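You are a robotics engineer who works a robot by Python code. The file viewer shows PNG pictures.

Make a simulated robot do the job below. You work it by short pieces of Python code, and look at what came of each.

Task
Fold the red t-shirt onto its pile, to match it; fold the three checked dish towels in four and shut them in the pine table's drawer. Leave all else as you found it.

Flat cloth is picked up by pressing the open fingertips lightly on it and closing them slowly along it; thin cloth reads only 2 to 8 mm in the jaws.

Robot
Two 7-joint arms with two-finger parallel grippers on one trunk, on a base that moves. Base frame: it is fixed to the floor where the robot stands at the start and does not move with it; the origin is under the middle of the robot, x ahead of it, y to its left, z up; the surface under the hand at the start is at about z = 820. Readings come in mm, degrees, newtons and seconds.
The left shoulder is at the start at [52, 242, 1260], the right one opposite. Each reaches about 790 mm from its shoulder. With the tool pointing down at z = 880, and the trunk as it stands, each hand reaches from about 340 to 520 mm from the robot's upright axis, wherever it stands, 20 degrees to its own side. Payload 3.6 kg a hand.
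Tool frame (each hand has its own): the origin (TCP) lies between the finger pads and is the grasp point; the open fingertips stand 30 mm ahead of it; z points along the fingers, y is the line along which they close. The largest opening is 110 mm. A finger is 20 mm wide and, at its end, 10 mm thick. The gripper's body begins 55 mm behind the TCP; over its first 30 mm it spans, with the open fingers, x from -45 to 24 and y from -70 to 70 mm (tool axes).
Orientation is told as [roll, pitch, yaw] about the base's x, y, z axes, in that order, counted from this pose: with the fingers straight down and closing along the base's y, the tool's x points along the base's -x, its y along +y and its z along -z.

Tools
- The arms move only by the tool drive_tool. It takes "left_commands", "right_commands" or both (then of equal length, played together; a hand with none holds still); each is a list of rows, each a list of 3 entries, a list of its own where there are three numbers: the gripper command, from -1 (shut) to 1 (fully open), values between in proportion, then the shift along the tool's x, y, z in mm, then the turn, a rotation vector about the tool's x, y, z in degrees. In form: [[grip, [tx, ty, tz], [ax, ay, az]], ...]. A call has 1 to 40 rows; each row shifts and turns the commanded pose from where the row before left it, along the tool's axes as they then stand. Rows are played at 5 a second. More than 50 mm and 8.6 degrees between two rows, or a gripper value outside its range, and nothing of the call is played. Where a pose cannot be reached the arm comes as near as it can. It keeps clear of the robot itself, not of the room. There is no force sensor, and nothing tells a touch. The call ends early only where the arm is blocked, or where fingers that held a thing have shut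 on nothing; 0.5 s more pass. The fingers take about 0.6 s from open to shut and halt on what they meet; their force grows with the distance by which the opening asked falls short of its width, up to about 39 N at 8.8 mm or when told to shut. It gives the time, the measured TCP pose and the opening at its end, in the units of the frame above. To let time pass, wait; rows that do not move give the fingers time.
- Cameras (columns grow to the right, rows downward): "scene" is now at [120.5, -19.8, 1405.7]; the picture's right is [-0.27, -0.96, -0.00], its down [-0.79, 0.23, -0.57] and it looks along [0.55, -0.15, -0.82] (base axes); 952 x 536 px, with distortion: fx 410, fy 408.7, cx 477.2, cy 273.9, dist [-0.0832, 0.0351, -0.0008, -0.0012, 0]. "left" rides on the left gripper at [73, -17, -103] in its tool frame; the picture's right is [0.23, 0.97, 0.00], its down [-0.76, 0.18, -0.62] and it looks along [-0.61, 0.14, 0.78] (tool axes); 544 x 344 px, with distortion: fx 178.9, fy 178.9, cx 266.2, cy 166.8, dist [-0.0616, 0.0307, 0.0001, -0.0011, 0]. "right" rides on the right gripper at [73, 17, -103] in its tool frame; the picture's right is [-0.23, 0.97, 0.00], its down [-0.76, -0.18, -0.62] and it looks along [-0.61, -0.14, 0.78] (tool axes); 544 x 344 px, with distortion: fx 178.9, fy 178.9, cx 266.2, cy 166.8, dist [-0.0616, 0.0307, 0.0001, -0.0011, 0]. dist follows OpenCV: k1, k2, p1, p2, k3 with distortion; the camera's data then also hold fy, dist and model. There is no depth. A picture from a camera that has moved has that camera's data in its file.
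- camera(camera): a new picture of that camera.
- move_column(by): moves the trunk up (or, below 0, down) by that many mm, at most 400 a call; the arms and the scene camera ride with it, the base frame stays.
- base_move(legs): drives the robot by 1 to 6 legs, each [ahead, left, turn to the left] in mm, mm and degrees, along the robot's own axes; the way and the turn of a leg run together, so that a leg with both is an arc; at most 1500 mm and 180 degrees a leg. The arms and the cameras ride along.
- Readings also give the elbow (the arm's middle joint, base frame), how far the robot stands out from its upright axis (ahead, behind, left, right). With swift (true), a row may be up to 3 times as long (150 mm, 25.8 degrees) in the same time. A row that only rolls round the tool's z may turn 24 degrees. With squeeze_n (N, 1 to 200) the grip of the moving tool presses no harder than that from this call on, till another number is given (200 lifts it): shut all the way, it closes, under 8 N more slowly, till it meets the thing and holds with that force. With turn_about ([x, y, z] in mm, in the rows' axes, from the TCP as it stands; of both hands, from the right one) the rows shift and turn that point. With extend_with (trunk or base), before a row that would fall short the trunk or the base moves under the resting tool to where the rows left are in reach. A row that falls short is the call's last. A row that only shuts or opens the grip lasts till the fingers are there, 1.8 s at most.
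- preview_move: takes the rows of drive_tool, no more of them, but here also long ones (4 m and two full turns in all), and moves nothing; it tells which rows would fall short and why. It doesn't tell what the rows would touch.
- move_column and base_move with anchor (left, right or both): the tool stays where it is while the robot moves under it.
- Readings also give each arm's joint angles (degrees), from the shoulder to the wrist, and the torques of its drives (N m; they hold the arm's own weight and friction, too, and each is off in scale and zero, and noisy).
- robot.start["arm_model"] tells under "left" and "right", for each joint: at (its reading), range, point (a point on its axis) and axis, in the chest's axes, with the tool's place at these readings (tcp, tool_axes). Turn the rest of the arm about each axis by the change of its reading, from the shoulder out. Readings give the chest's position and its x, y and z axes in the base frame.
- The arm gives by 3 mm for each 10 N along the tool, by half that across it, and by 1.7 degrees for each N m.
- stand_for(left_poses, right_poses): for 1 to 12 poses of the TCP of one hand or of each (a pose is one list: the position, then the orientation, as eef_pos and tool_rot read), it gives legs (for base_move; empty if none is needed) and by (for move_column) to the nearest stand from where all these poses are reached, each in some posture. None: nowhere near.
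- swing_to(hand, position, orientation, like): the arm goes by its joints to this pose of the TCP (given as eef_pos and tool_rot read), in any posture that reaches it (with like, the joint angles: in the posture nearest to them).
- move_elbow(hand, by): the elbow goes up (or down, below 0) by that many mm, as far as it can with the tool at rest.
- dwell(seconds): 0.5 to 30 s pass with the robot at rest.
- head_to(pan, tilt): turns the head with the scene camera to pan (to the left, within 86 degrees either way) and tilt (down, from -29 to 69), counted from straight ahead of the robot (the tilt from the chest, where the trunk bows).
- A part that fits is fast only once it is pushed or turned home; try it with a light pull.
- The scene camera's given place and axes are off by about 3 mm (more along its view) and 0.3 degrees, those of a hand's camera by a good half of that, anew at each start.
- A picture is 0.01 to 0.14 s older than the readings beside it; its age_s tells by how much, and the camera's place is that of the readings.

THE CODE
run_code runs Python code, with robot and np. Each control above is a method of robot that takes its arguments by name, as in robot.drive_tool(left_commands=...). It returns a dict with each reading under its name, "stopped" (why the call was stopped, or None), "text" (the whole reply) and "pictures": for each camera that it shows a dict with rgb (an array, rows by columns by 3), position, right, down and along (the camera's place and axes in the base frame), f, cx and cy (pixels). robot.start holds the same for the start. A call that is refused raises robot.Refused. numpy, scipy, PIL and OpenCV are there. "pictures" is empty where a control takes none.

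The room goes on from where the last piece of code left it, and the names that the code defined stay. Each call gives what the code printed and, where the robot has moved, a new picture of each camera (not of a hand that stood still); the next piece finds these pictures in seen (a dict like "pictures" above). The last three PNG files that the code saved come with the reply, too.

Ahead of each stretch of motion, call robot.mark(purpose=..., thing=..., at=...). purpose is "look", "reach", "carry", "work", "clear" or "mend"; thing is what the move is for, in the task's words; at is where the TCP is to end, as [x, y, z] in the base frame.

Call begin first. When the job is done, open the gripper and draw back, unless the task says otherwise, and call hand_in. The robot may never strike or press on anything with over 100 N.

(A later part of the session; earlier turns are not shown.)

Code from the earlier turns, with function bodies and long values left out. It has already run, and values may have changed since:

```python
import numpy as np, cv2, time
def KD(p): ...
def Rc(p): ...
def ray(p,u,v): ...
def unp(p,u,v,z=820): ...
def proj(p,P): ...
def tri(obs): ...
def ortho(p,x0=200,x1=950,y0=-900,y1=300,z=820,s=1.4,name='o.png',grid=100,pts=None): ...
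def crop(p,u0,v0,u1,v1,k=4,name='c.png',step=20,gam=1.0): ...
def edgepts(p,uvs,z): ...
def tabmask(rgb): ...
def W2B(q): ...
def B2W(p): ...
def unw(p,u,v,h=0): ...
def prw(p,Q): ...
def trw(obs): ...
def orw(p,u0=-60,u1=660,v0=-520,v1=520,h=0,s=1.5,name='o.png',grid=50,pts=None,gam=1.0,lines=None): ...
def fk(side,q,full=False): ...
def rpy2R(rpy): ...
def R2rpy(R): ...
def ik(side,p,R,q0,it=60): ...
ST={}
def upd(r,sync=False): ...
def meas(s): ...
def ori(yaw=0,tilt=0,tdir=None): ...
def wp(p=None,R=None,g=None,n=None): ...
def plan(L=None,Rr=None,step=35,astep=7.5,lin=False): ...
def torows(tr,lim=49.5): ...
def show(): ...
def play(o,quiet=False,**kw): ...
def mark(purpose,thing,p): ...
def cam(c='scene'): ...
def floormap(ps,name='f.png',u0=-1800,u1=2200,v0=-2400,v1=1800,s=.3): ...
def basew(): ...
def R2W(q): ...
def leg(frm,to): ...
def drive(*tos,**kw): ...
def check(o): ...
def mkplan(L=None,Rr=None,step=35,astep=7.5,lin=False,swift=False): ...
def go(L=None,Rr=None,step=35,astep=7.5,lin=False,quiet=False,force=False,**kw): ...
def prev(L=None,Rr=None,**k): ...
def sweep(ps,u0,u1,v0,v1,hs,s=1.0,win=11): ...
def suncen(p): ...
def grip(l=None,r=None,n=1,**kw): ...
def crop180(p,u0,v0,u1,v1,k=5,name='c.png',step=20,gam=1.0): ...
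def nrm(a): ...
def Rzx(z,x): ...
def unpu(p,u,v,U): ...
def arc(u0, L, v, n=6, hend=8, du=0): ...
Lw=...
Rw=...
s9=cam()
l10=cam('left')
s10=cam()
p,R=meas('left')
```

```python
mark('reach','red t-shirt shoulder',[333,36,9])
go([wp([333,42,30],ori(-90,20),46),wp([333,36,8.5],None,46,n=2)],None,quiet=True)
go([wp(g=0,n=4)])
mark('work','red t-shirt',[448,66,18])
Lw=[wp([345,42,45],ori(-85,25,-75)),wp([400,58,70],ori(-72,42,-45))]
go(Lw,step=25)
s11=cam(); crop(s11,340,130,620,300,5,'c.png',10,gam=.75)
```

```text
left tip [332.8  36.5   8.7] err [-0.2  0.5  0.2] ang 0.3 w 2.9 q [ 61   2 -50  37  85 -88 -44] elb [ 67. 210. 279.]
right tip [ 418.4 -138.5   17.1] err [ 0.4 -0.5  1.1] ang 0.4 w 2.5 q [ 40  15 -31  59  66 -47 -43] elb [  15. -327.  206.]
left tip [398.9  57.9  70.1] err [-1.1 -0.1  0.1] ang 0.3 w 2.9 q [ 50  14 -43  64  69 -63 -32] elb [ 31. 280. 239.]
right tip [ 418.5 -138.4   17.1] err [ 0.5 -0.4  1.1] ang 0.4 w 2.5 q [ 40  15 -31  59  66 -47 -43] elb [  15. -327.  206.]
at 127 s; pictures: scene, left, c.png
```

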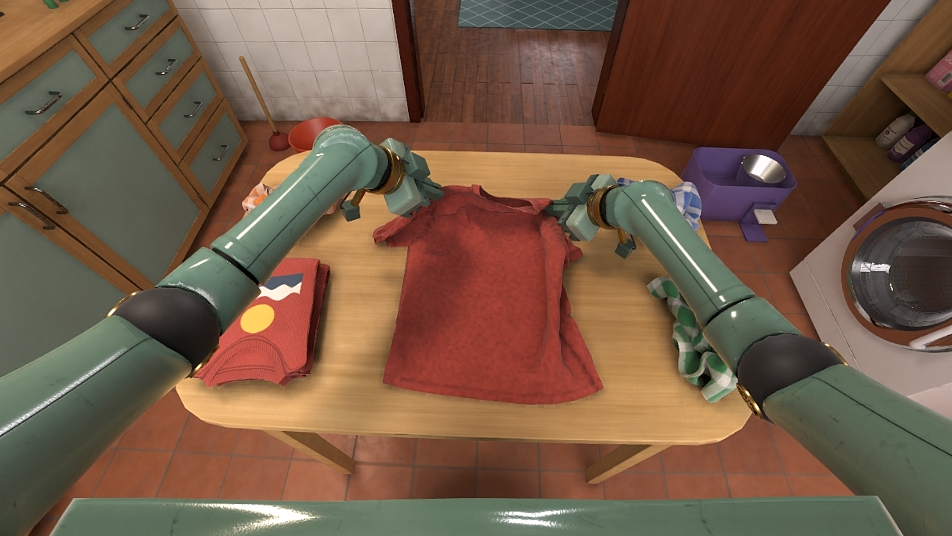

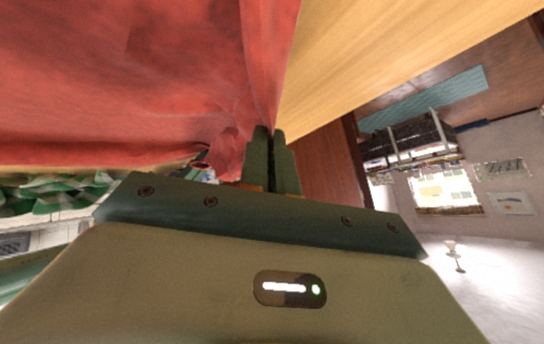

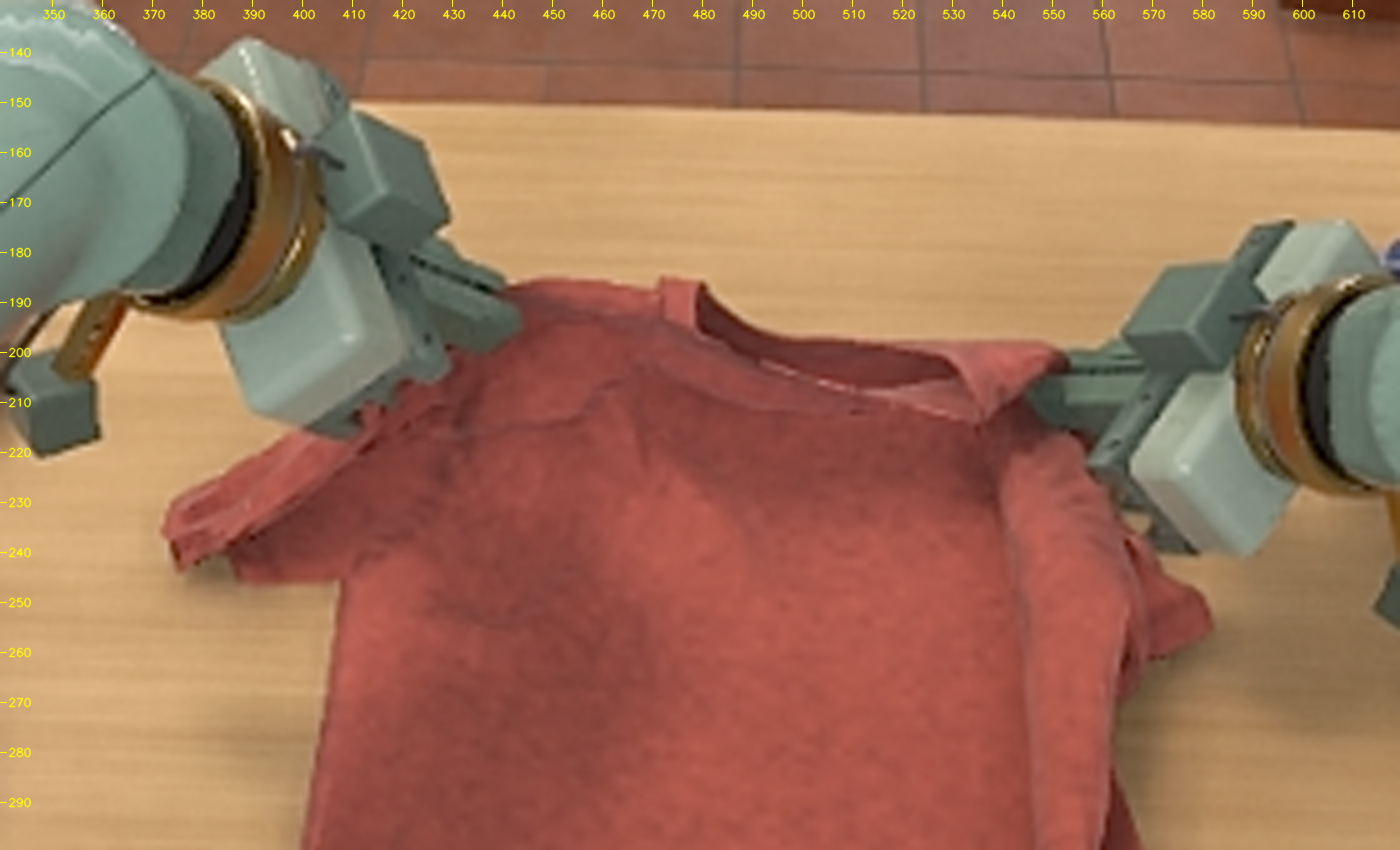

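```python
go([wp([430,70,45],ori(-66,46,-40)),wp([444,74,16],ori(-64,48,-38))],[wp([428,-143,25],ori(62,50,40)),wp([434,-146,16],ori(62,50,40))],step=15)
mark('clear','red t-shirt',[340,-260,110])
go([wp(g=25,n=2),wp([440,105,50],None,30),wp([350,230,115],ori(-60,30,-45),45)],[wp(g=25,n=2),wp([430,-177,50],None,30),wp([340,-260,115],ori(60,30,45),45)])
s12=cam(); orw(s12,-30,530,-350,300,s=2.3,gam=.8)
```

```text
left tip [443.   73.1  16.2] err [-1.  -0.9  0.2] ang 0.2 w 3.0 q [ 52   6 -39  39  70 -41 -53] elb [ 42. 239. 244.]
right tip [ 433.9 -146.7   16.6] err [-0.1 -0.7  0.6] ang 0.2 w 2.5 q [ 44  14 -30  52  70 -46 -49] elb [  28. -320.  216.]
left tip [349.1 229.9 115.4] err [-0.9 -0.1  0.4] ang 0.3 w 45.2 q [ 50  36 -38  80  89 -87 -14] elb [ -4. 390. 270.]
right tip [ 339.3 -260.2  115.8] err [-0.7 -0.2  0.8] ang 0.3 w 45.4 q [ 42  38 -30  89  86 -91  -8] elb [  -4. -440.  251.]
at 133 s; pictures: scene, right, left, o.png
```

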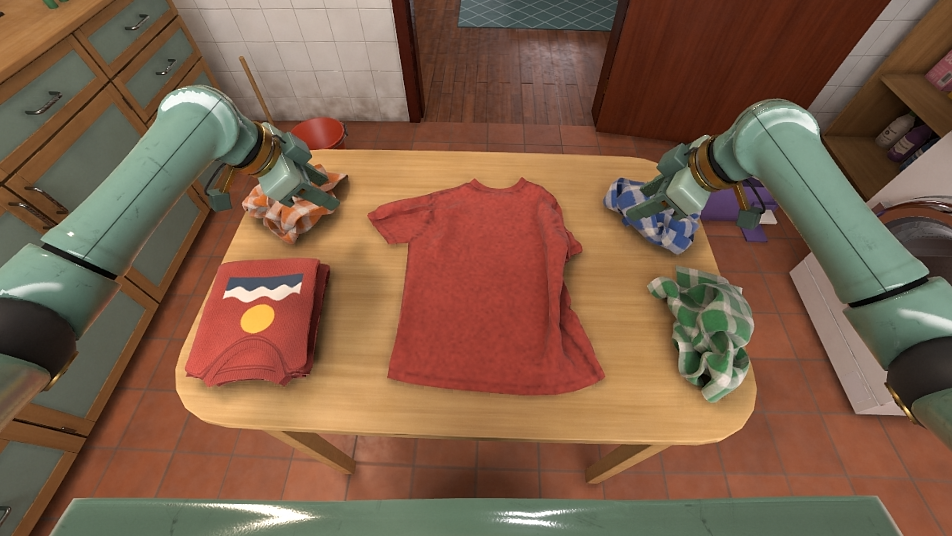

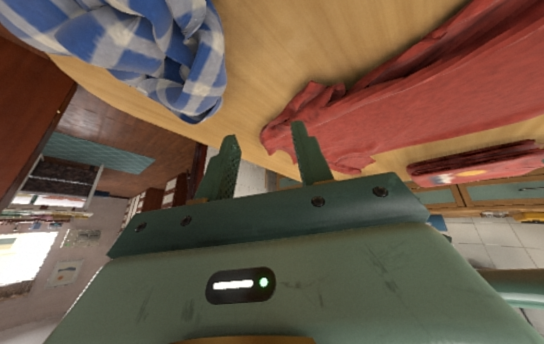

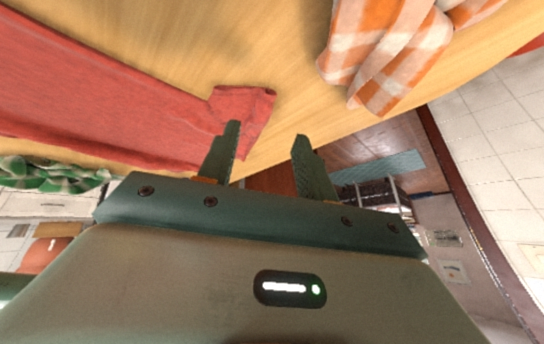

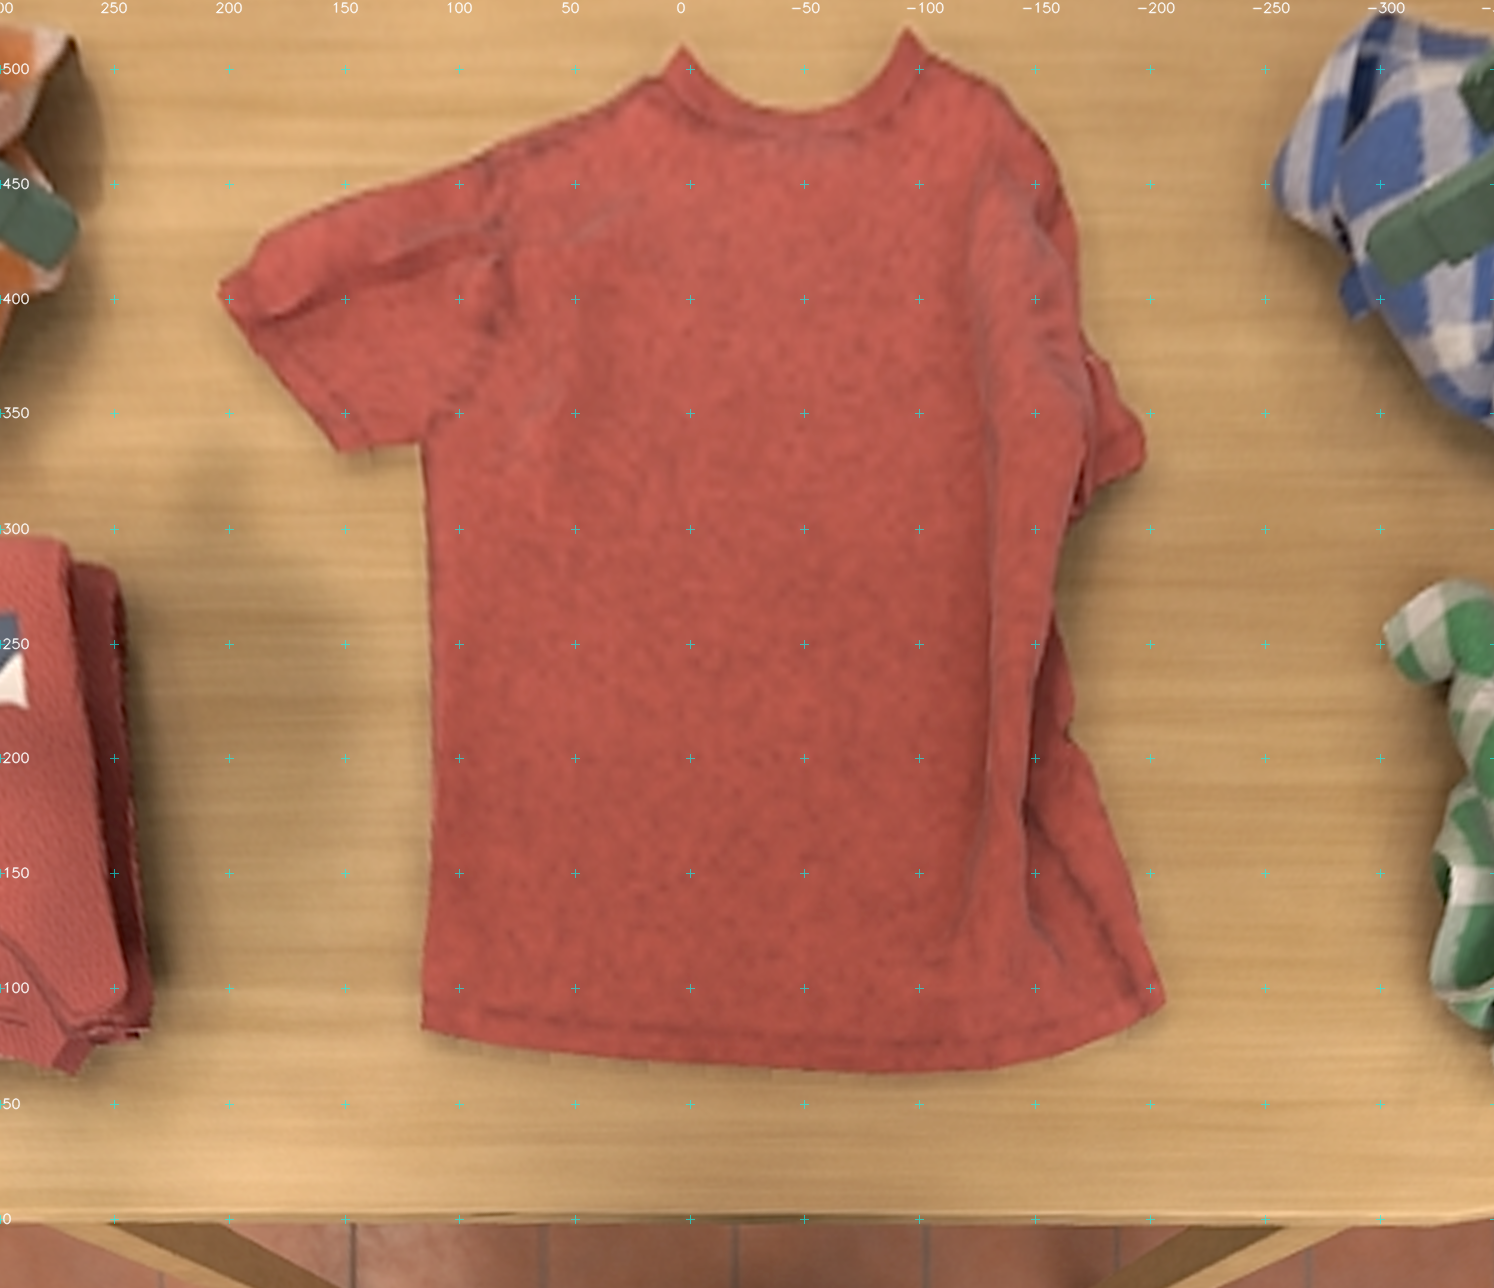

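```python
r12=cam('right'); l12=cam('left')
crop180(r12,240,20,440,180,7,'r.png',10,gam=.65)
crop(s12,510,165,630,310,8,'c.png',10,gam=.7)
crop180(l12,170,50,320,180,7,'l.png',10,gam=.8)
```

```text
at 133 s; pictures: r.png, c.png, l.png
```

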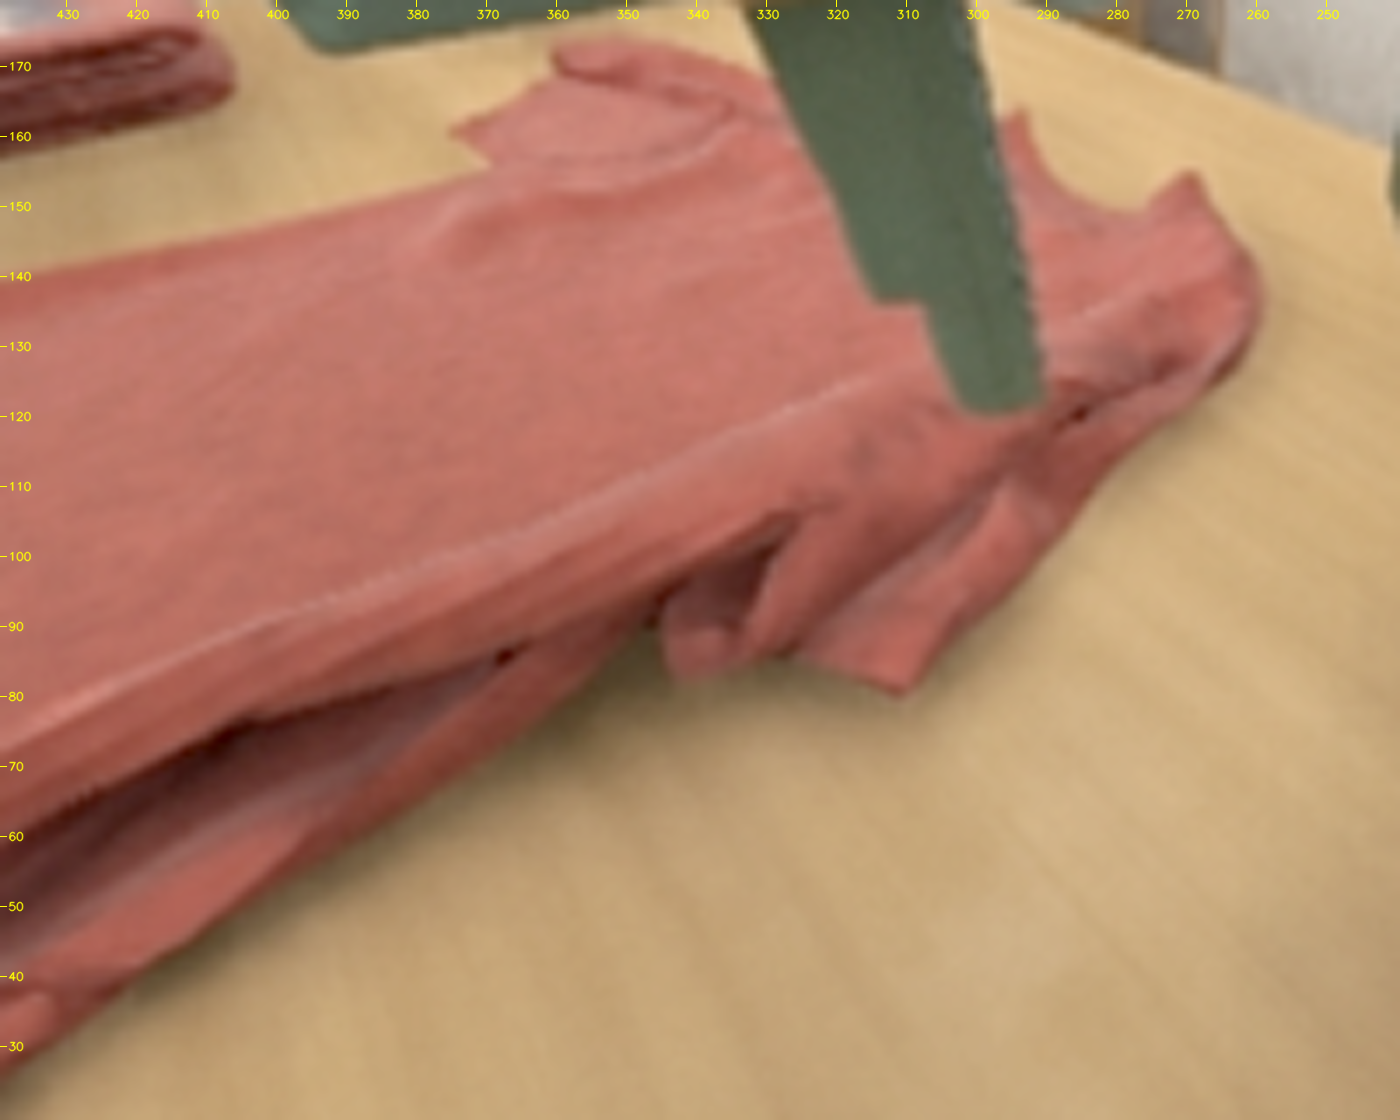

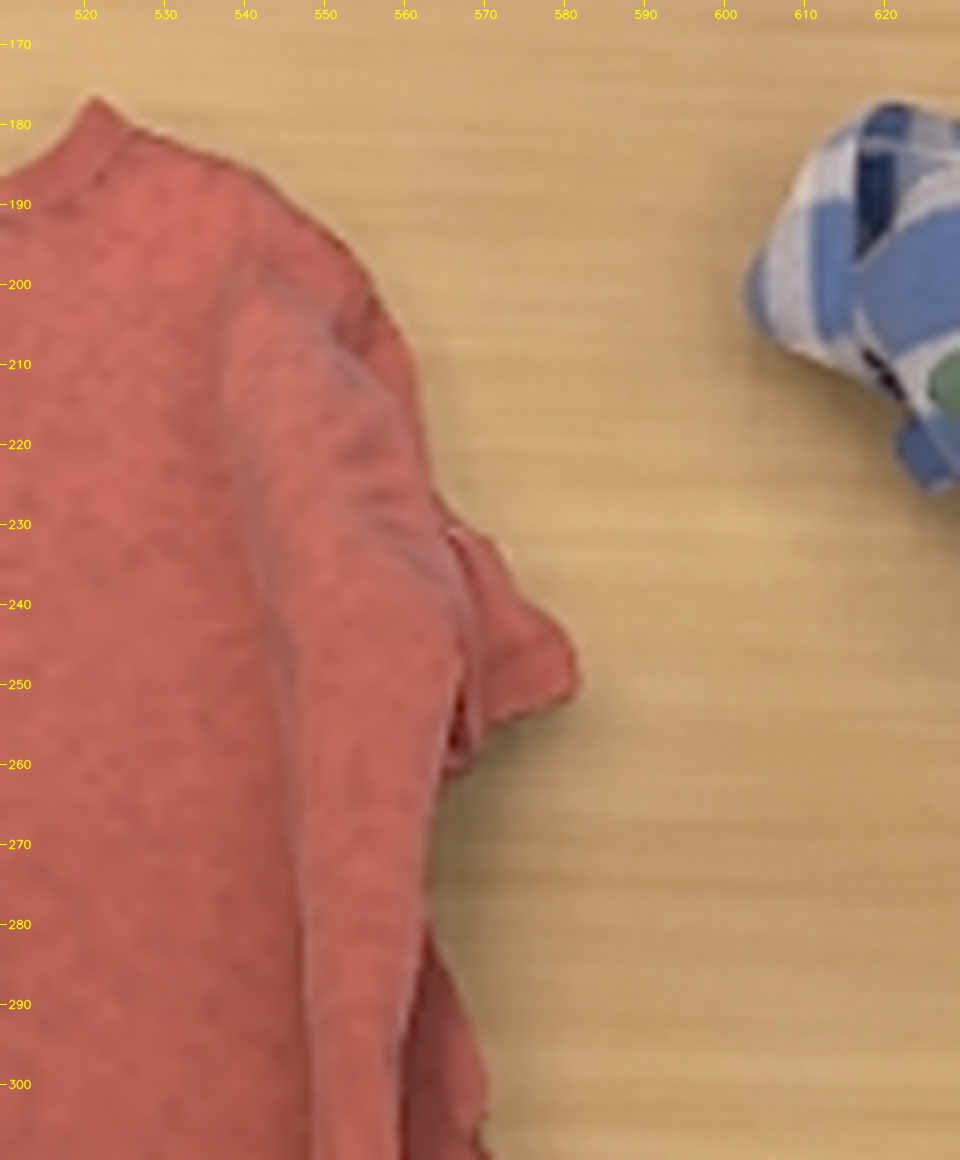

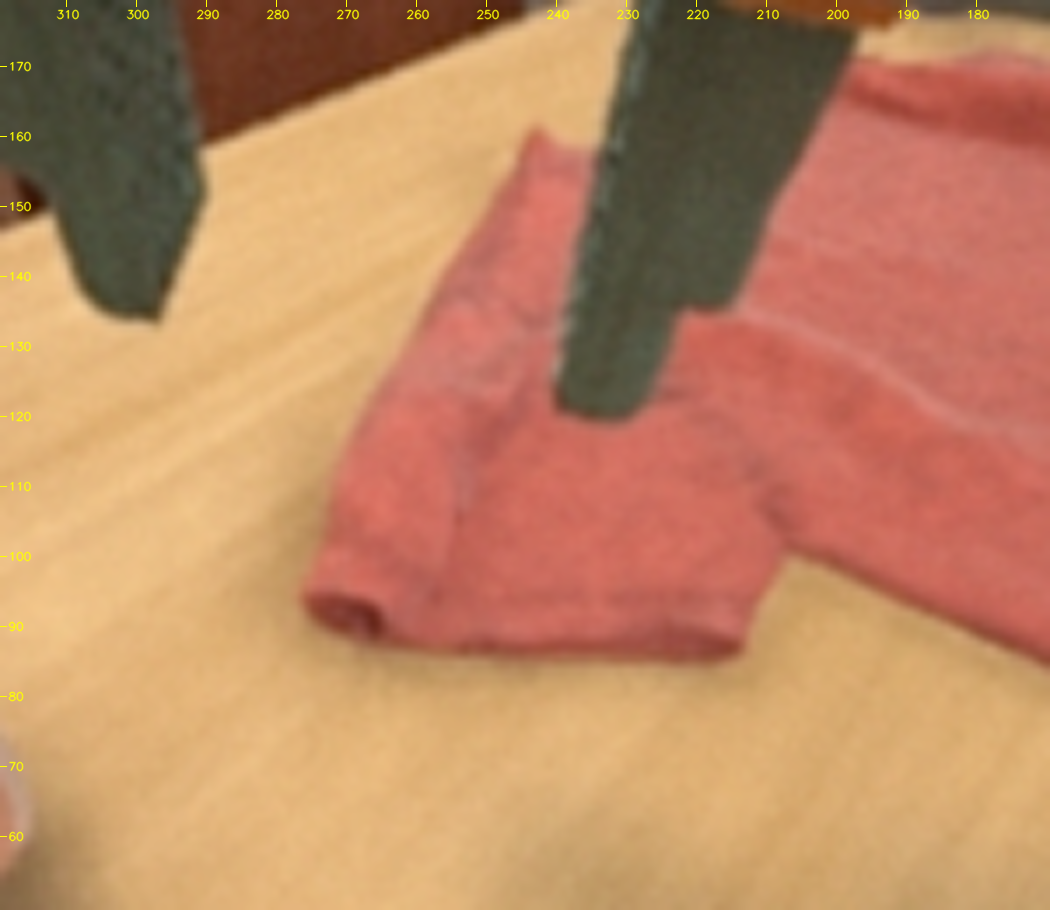

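```python
print('R tip',unw(r12,311,80,4),unw(s12,581.5,250,4),trw([(r12,311,80),(s12,581.5,250)]))
print('R N2',unw(r12,269.5,155,4),unw(s12,521.5,176.5,4),trw([(r12,269.5,155),(s12,521.5,176.5)]))
print('L sleeve',unw(l12,276,94,6),unw(s12,368,215,6),unw(l12,214,86,3),unw(s12,389,245,3))
for s_ in('left','right'):
    p,R=meas(s_); print(s_,[prw(s12,[p+sg*R[:,1]*(ST[s_+'_width']/2+5)])[0] for sg in(1,-1)])
crop(s12,290,150,370,230,8,'a.png',10); crop(s12,615,160,695,240,8,'b.png',10)
```

```text
R tip [ 326.9 -192.5    4. ] [ 327.2 -196.     4. ] (array([ 325.4, -195.1,    6.9]), array([0.3, 0.3]))
R N2 [520.9 -58.2   4. ] [513.6 -93.9   4. ] (array([490.5, -91.4,  25.1]), array([0., 0.]))
L sleeve [405.2 193.4   6. ] [396.4 200.5   6. ] [334.1 145.3   3. ] [327.8 149.9   3. ]
left [array([324.5, 179.2]), array([336.2, 203.1])]
right [array([628.2, 214.8]), array([642. , 190.8])]
at 133 s; pictures: a.png, b.png
```

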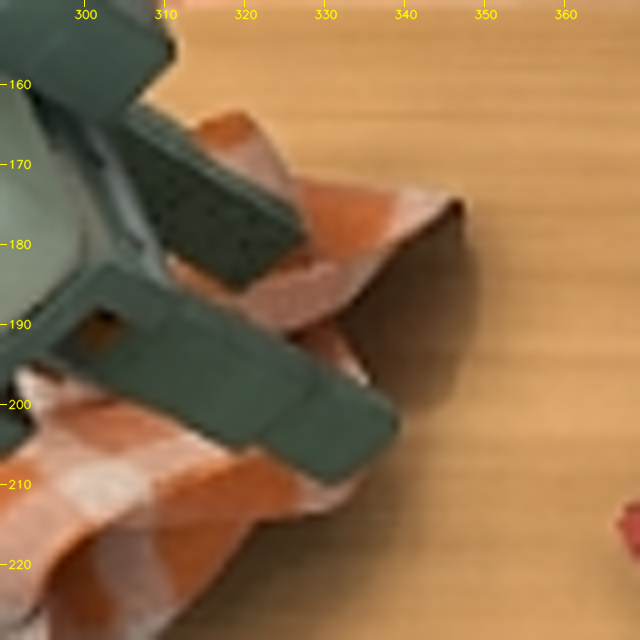

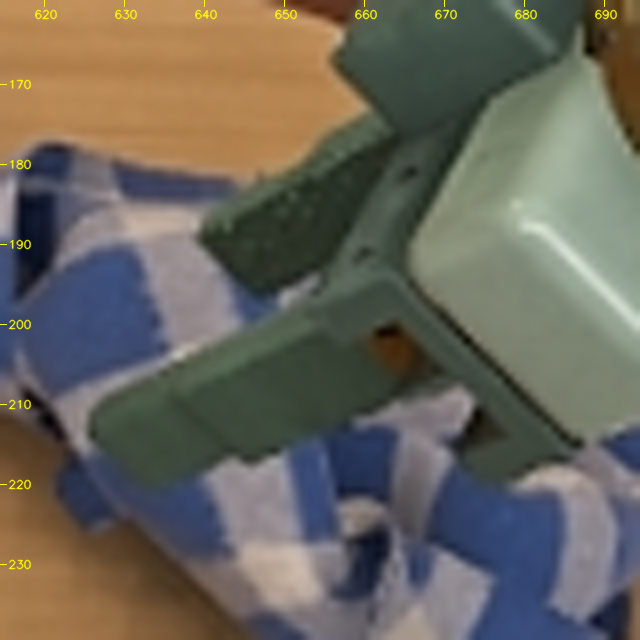

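```python
OFF={'left':np.array([4,-4,0.]),'right':np.array([1.5,1.5,0.])}
def tipat(s,u,v,R,hc,w=40):
    low=10*abs(R[2,0])+(w/2+10)*abs(R[2,1])
    return np.array([u,v,hc+low])+OFF[s]
Rr_=ori(90,22); Rl_=ori(-50,30)
Rw=[wp(tipat('right',340,-196,Rr_,35),Rr_,50),wp(tipat('right',340,-188,Rr_,1),Rr_,50,n=2)]
Lw=[wp([130,0,110],ori(-50,25),45),wp(tipat('left',106,-192,Rl_,30),Rl_,45)]
prev(Lw,Rw)
R2=[wp([370,-235,35],ori(85,22,75)),wp([396,-272,40],ori(80,25,60)),wp([396,-210,110],ori(70,30,50)),wp([396,-130,125],ori(60,38,40)),wp([396,-50,85],ori(55,45,38)),wp([396,14,22],ori(50,50,36))]
L2=[wp(),wp(tipat('left',106,-192,Rl_,0)),wp([108,-170,35],Rl_),wp([106,-135,50],ori(-50,20)),wp([102,-100,38],ori(-50,10)),wp([98,-76,14],ori(-50,0))]
prev(Lw+L2,Rw+R2)
```

```text
17 rows: every row is in reach
33 rows: every row is in reach
at 133 s; pictures: scene
```

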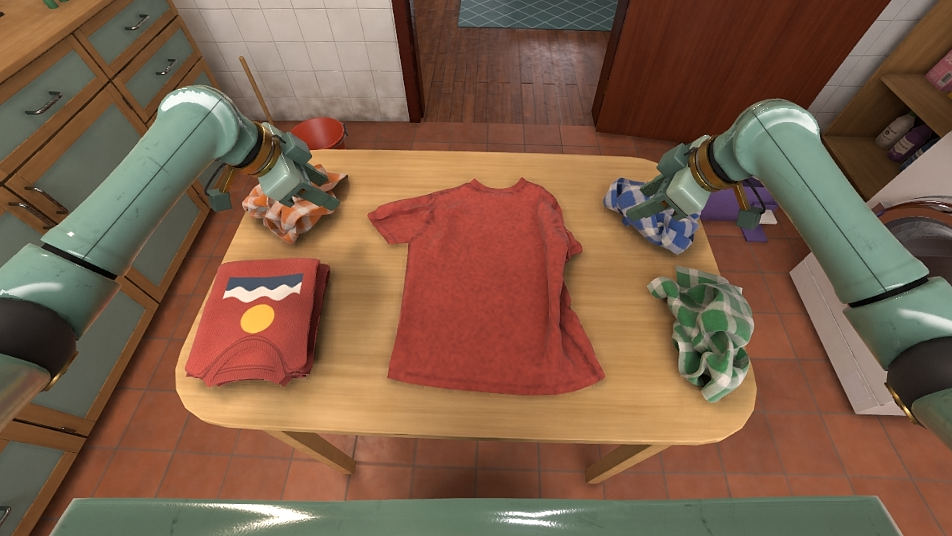

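```python
mark('reach','red t-shirt sleeve',Rw[-1]['p'])
go(None,Rw)
r13=cam('right'); crop180(r13,170,60,370,200,5,'r.png',10,gam=.7)
go(None,[wp(g=0,n=4)])
mark('work','red t-shirt sleeve',[396,-272,35])
go(None,[wp([355,-215,22],ori(88,22,80)),wp([396,-274,32],ori(80,22,65))],step=20)
s13=cam(); orw(s13,-30,530,-350,300,s=2.3,gam=.8)
```

```text
left tip [348.6 229.8 115.9] err [-1.4 -0.2  0.9] ang 0.3 w 45.2 q [ 50  36 -38  80  89 -88 -14] elb [ -4. 390. 270.]
right tip [ 341.  -186.1    5.8] err [-0.5  0.4  1.1] ang 0.3 w 48.4 q [ 54  17 -39  47  89 -95 -48] elb [  63. -330.  258.]
left tip [348.7 229.9 115.8] err [-1.3 -0.1  0.8] ang 0.3 w 45.2 q [ 50  36 -38  80  89 -88 -14] elb [ -4. 390. 270.]
right tip [ 341.2 -186.3    5.9] err [-0.3  0.2  1.2] ang 0.3 w 2.4 q [ 54  17 -39  48  89 -95 -48] elb [  61. -333.  257.]
left tip [348.7 229.9 115.8] err [-1.3 -0.1  0.8] ang 0.3 w 45.2 q [ 50  36 -38  80  89 -88 -14] elb [ -4. 390. 270.]
right tip [ 395.9 -274.7   32.4] err [-0.1 -0.7  0.4] ang 0.2 w 2.4 q [ 60  21 -35  37  85 -88 -54] elb [  75. -353.  287.]
at 139 s; pictures: scene, right, r.png, o.png
```

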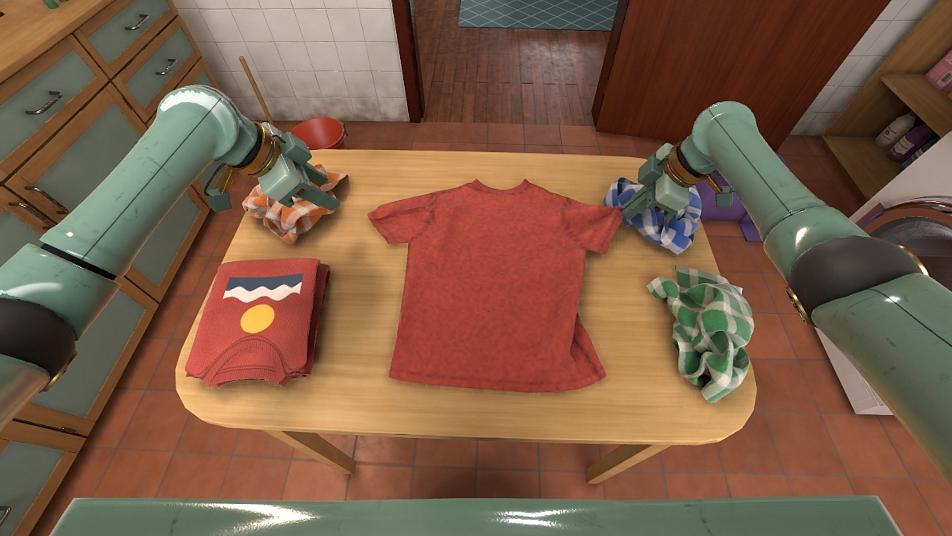

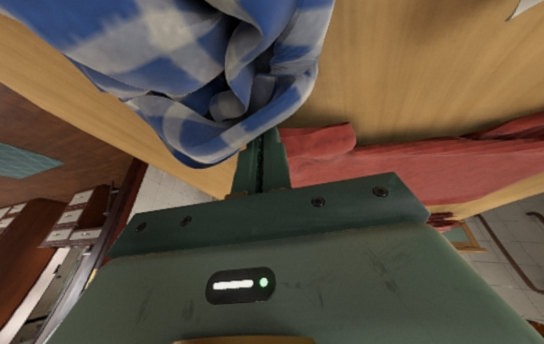

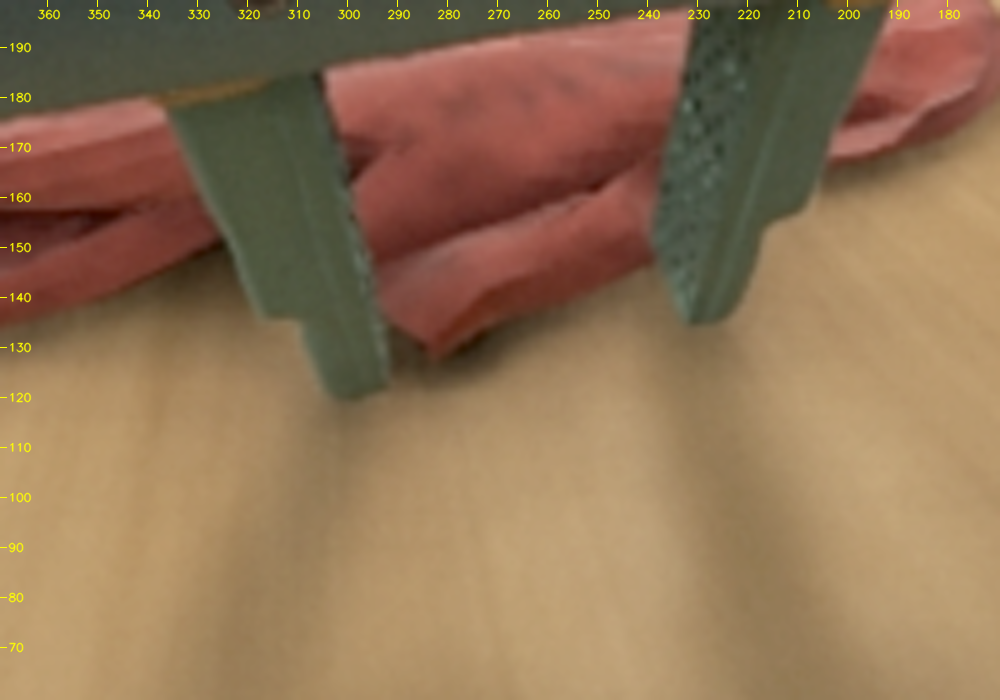

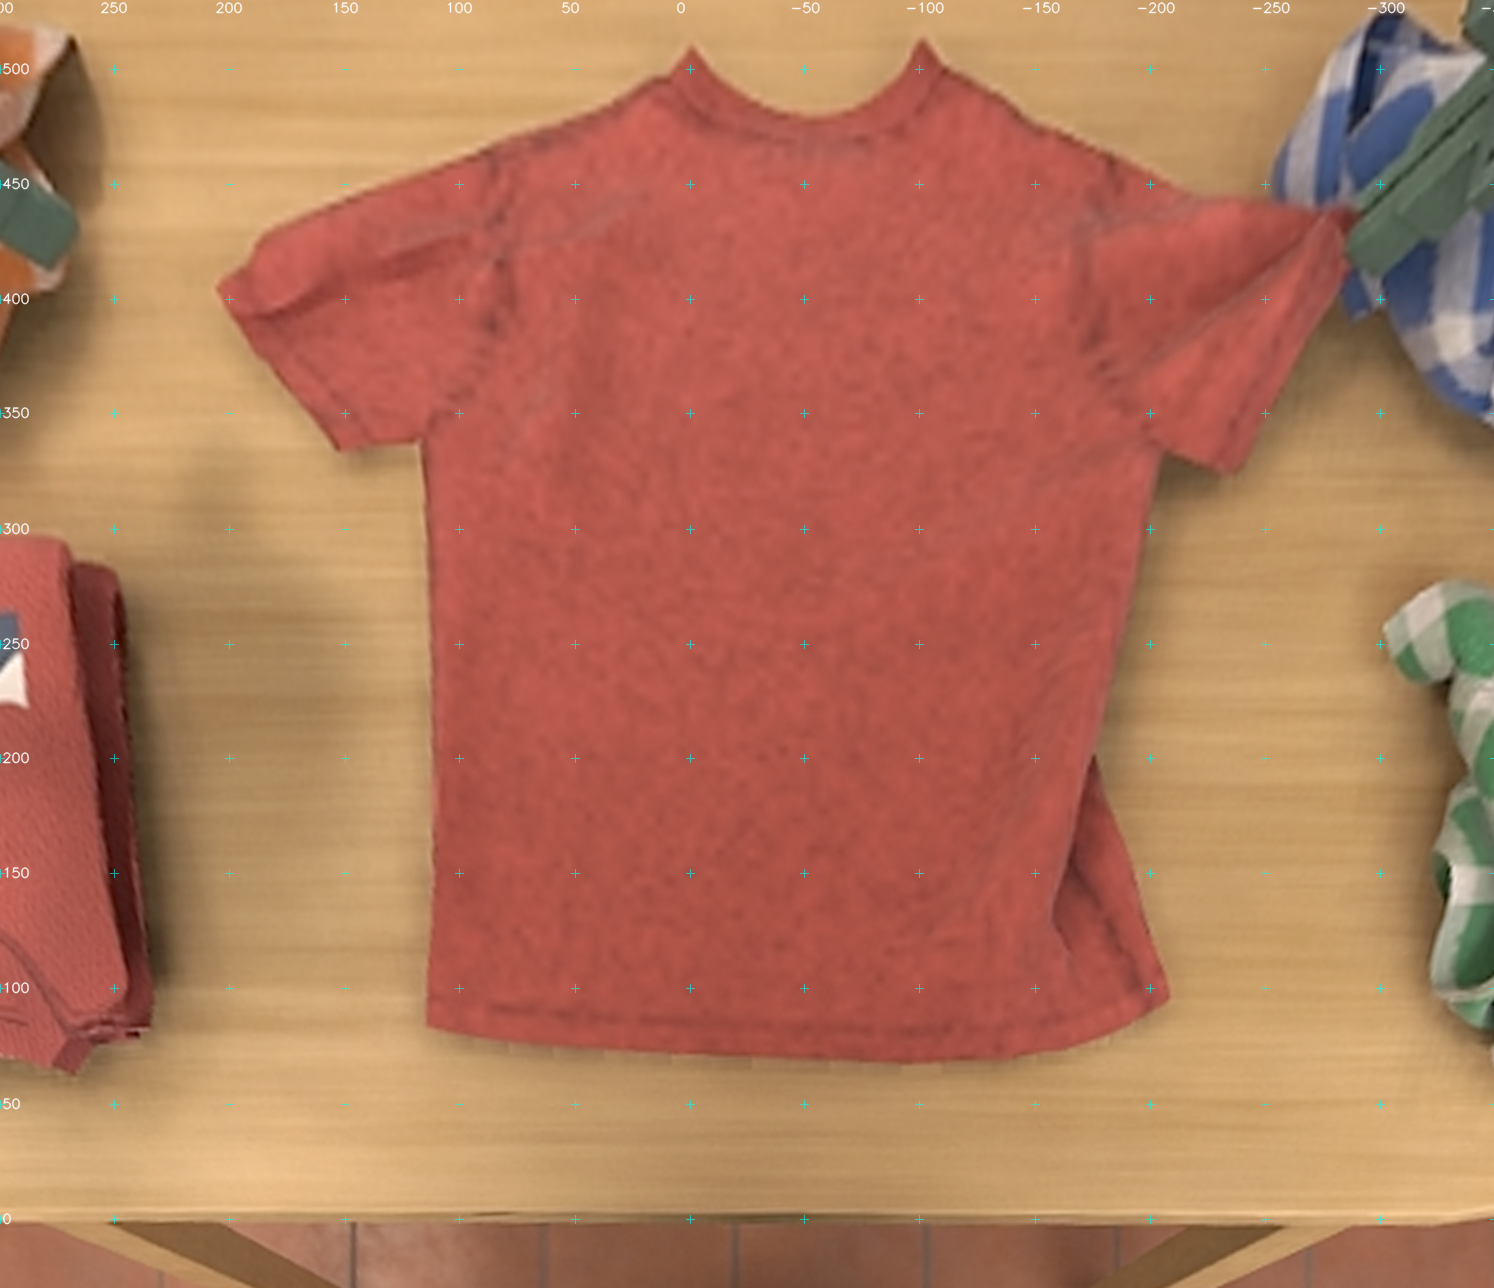

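```python
Rl_=ori(-50,25)
Lw=[wp([170,20,110],ori(-50,25),45),wp(tipat('left',103,-190,Rl_,35),Rl_,45),wp(tipat('left',103,-194,Rl_,0),Rl_,45,n=3)]
mark('reach','red t-shirt hem',Lw[-1]['p'])
go(Lw)
l14=cam('left'); crop180(l14,170,60,370,200,5,'l.png',10,gam=.7)
```

```text
left tip [ 106.3 -198.2    7.6] err [-0.7 -0.2  3.4] ang 0.3 w 45.2 q [ 40  -7 -79  85  47 -91  57] elb [-21. 154. 192.]
right tip [ 395.4 -274.5   33. ] err [-0.6 -0.5  1. ] ang 0.3 w 2.4 q [ 60  21 -35  37  85 -88 -54] elb [  75. -353.  288.]
at 143 s; pictures: scene, left, l.png
```

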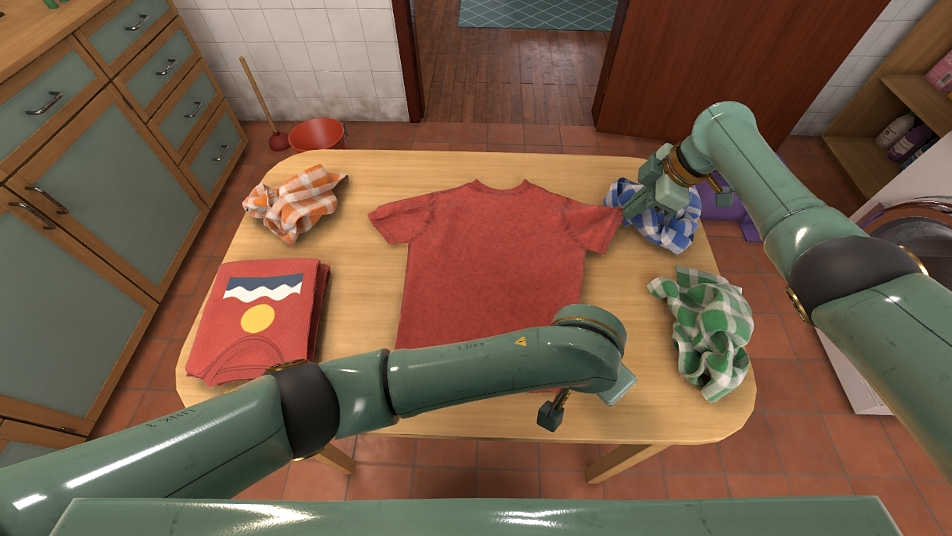

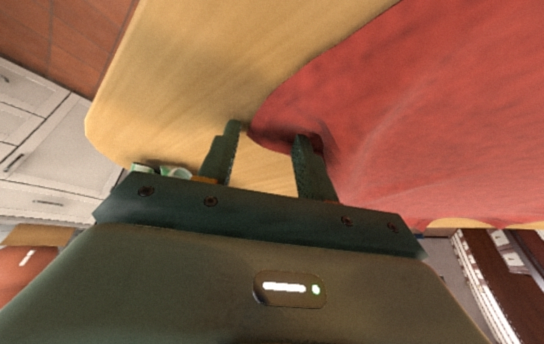

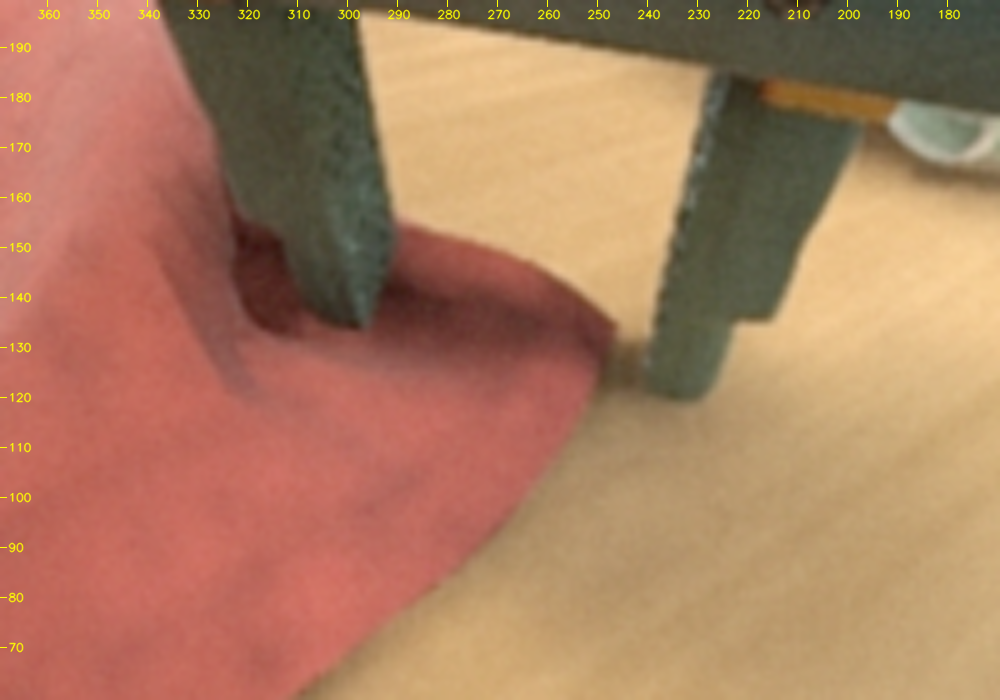

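```python
go([wp(g=0,n=5)])
l15=cam('left'); crop180(l15,170,60,370,200,5,'l.png',10,gam=.7)
```

```text
left tip [ 106.4 -198.3    7.8] err [-0.6 -0.3  3.6] ang 0.3 w 3.0 q [ 40  -7 -79  85  47 -91  57] elb [-21. 154. 191.]
right tip [ 395.7 -274.5   32.4] err [-0.3 -0.5  0.4] ang 0.2 w 2.4 q [ 60  20 -35  37  85 -88 -54] elb [  76. -353.  288.]
at 150 s; pictures: scene, left, l.png
```

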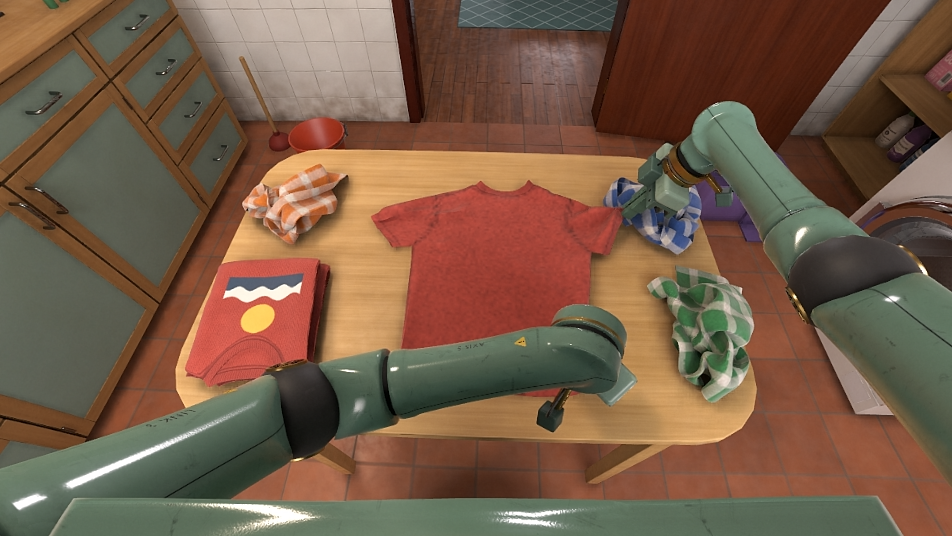

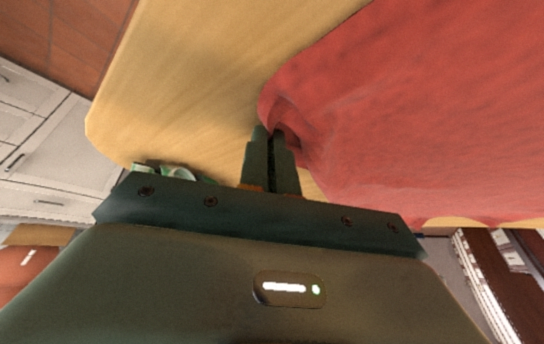

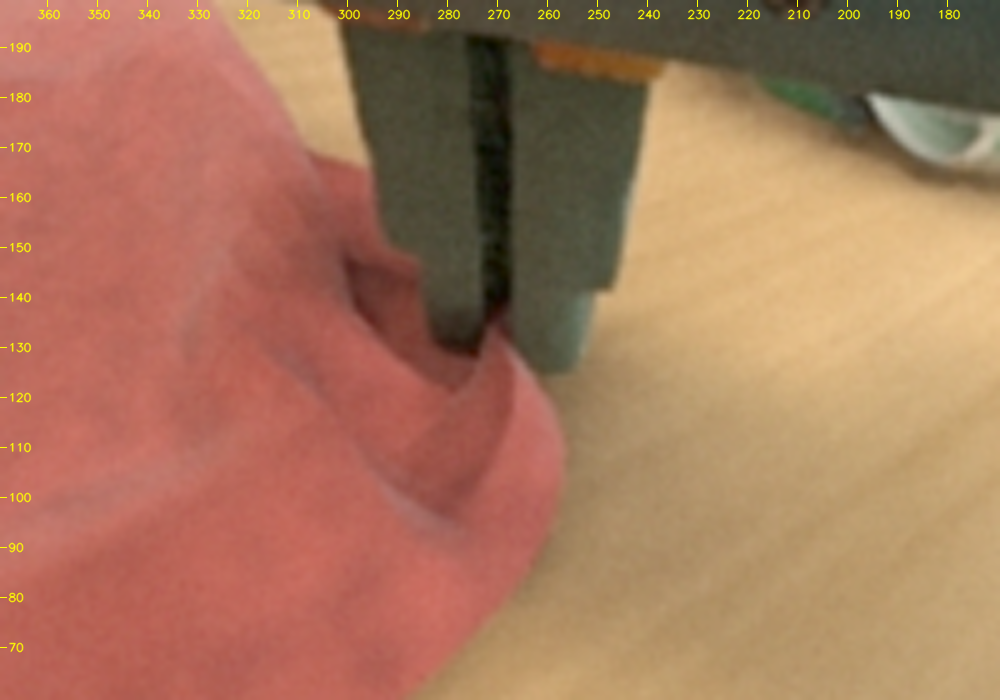

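```python
s15=cam(); orw(s15,-30,530,-350,300,s=2.3,gam=.8)
for q in [(300,65),(285,80),(265,95),(257,105)]: print(q,unw(l15,*q,4)-OFF['left'])
crop180(l15,230,0,544,240,4,'l.png',20,gam=.8)
orw(l15,-30,330,-350,150,h=3,s=2.3,gam=.8,name='ol.png')
```

```text
(300, 65) [  64.  -141.3    4. ]
(285, 80) [  67.4 -153.2    4. ]
(265, 95) [  69.5 -170.2    4. ]
(257, 105) [  73.3 -180.4    4. ]
at 150 s; pictures: o.png, l.png, ol.png
```

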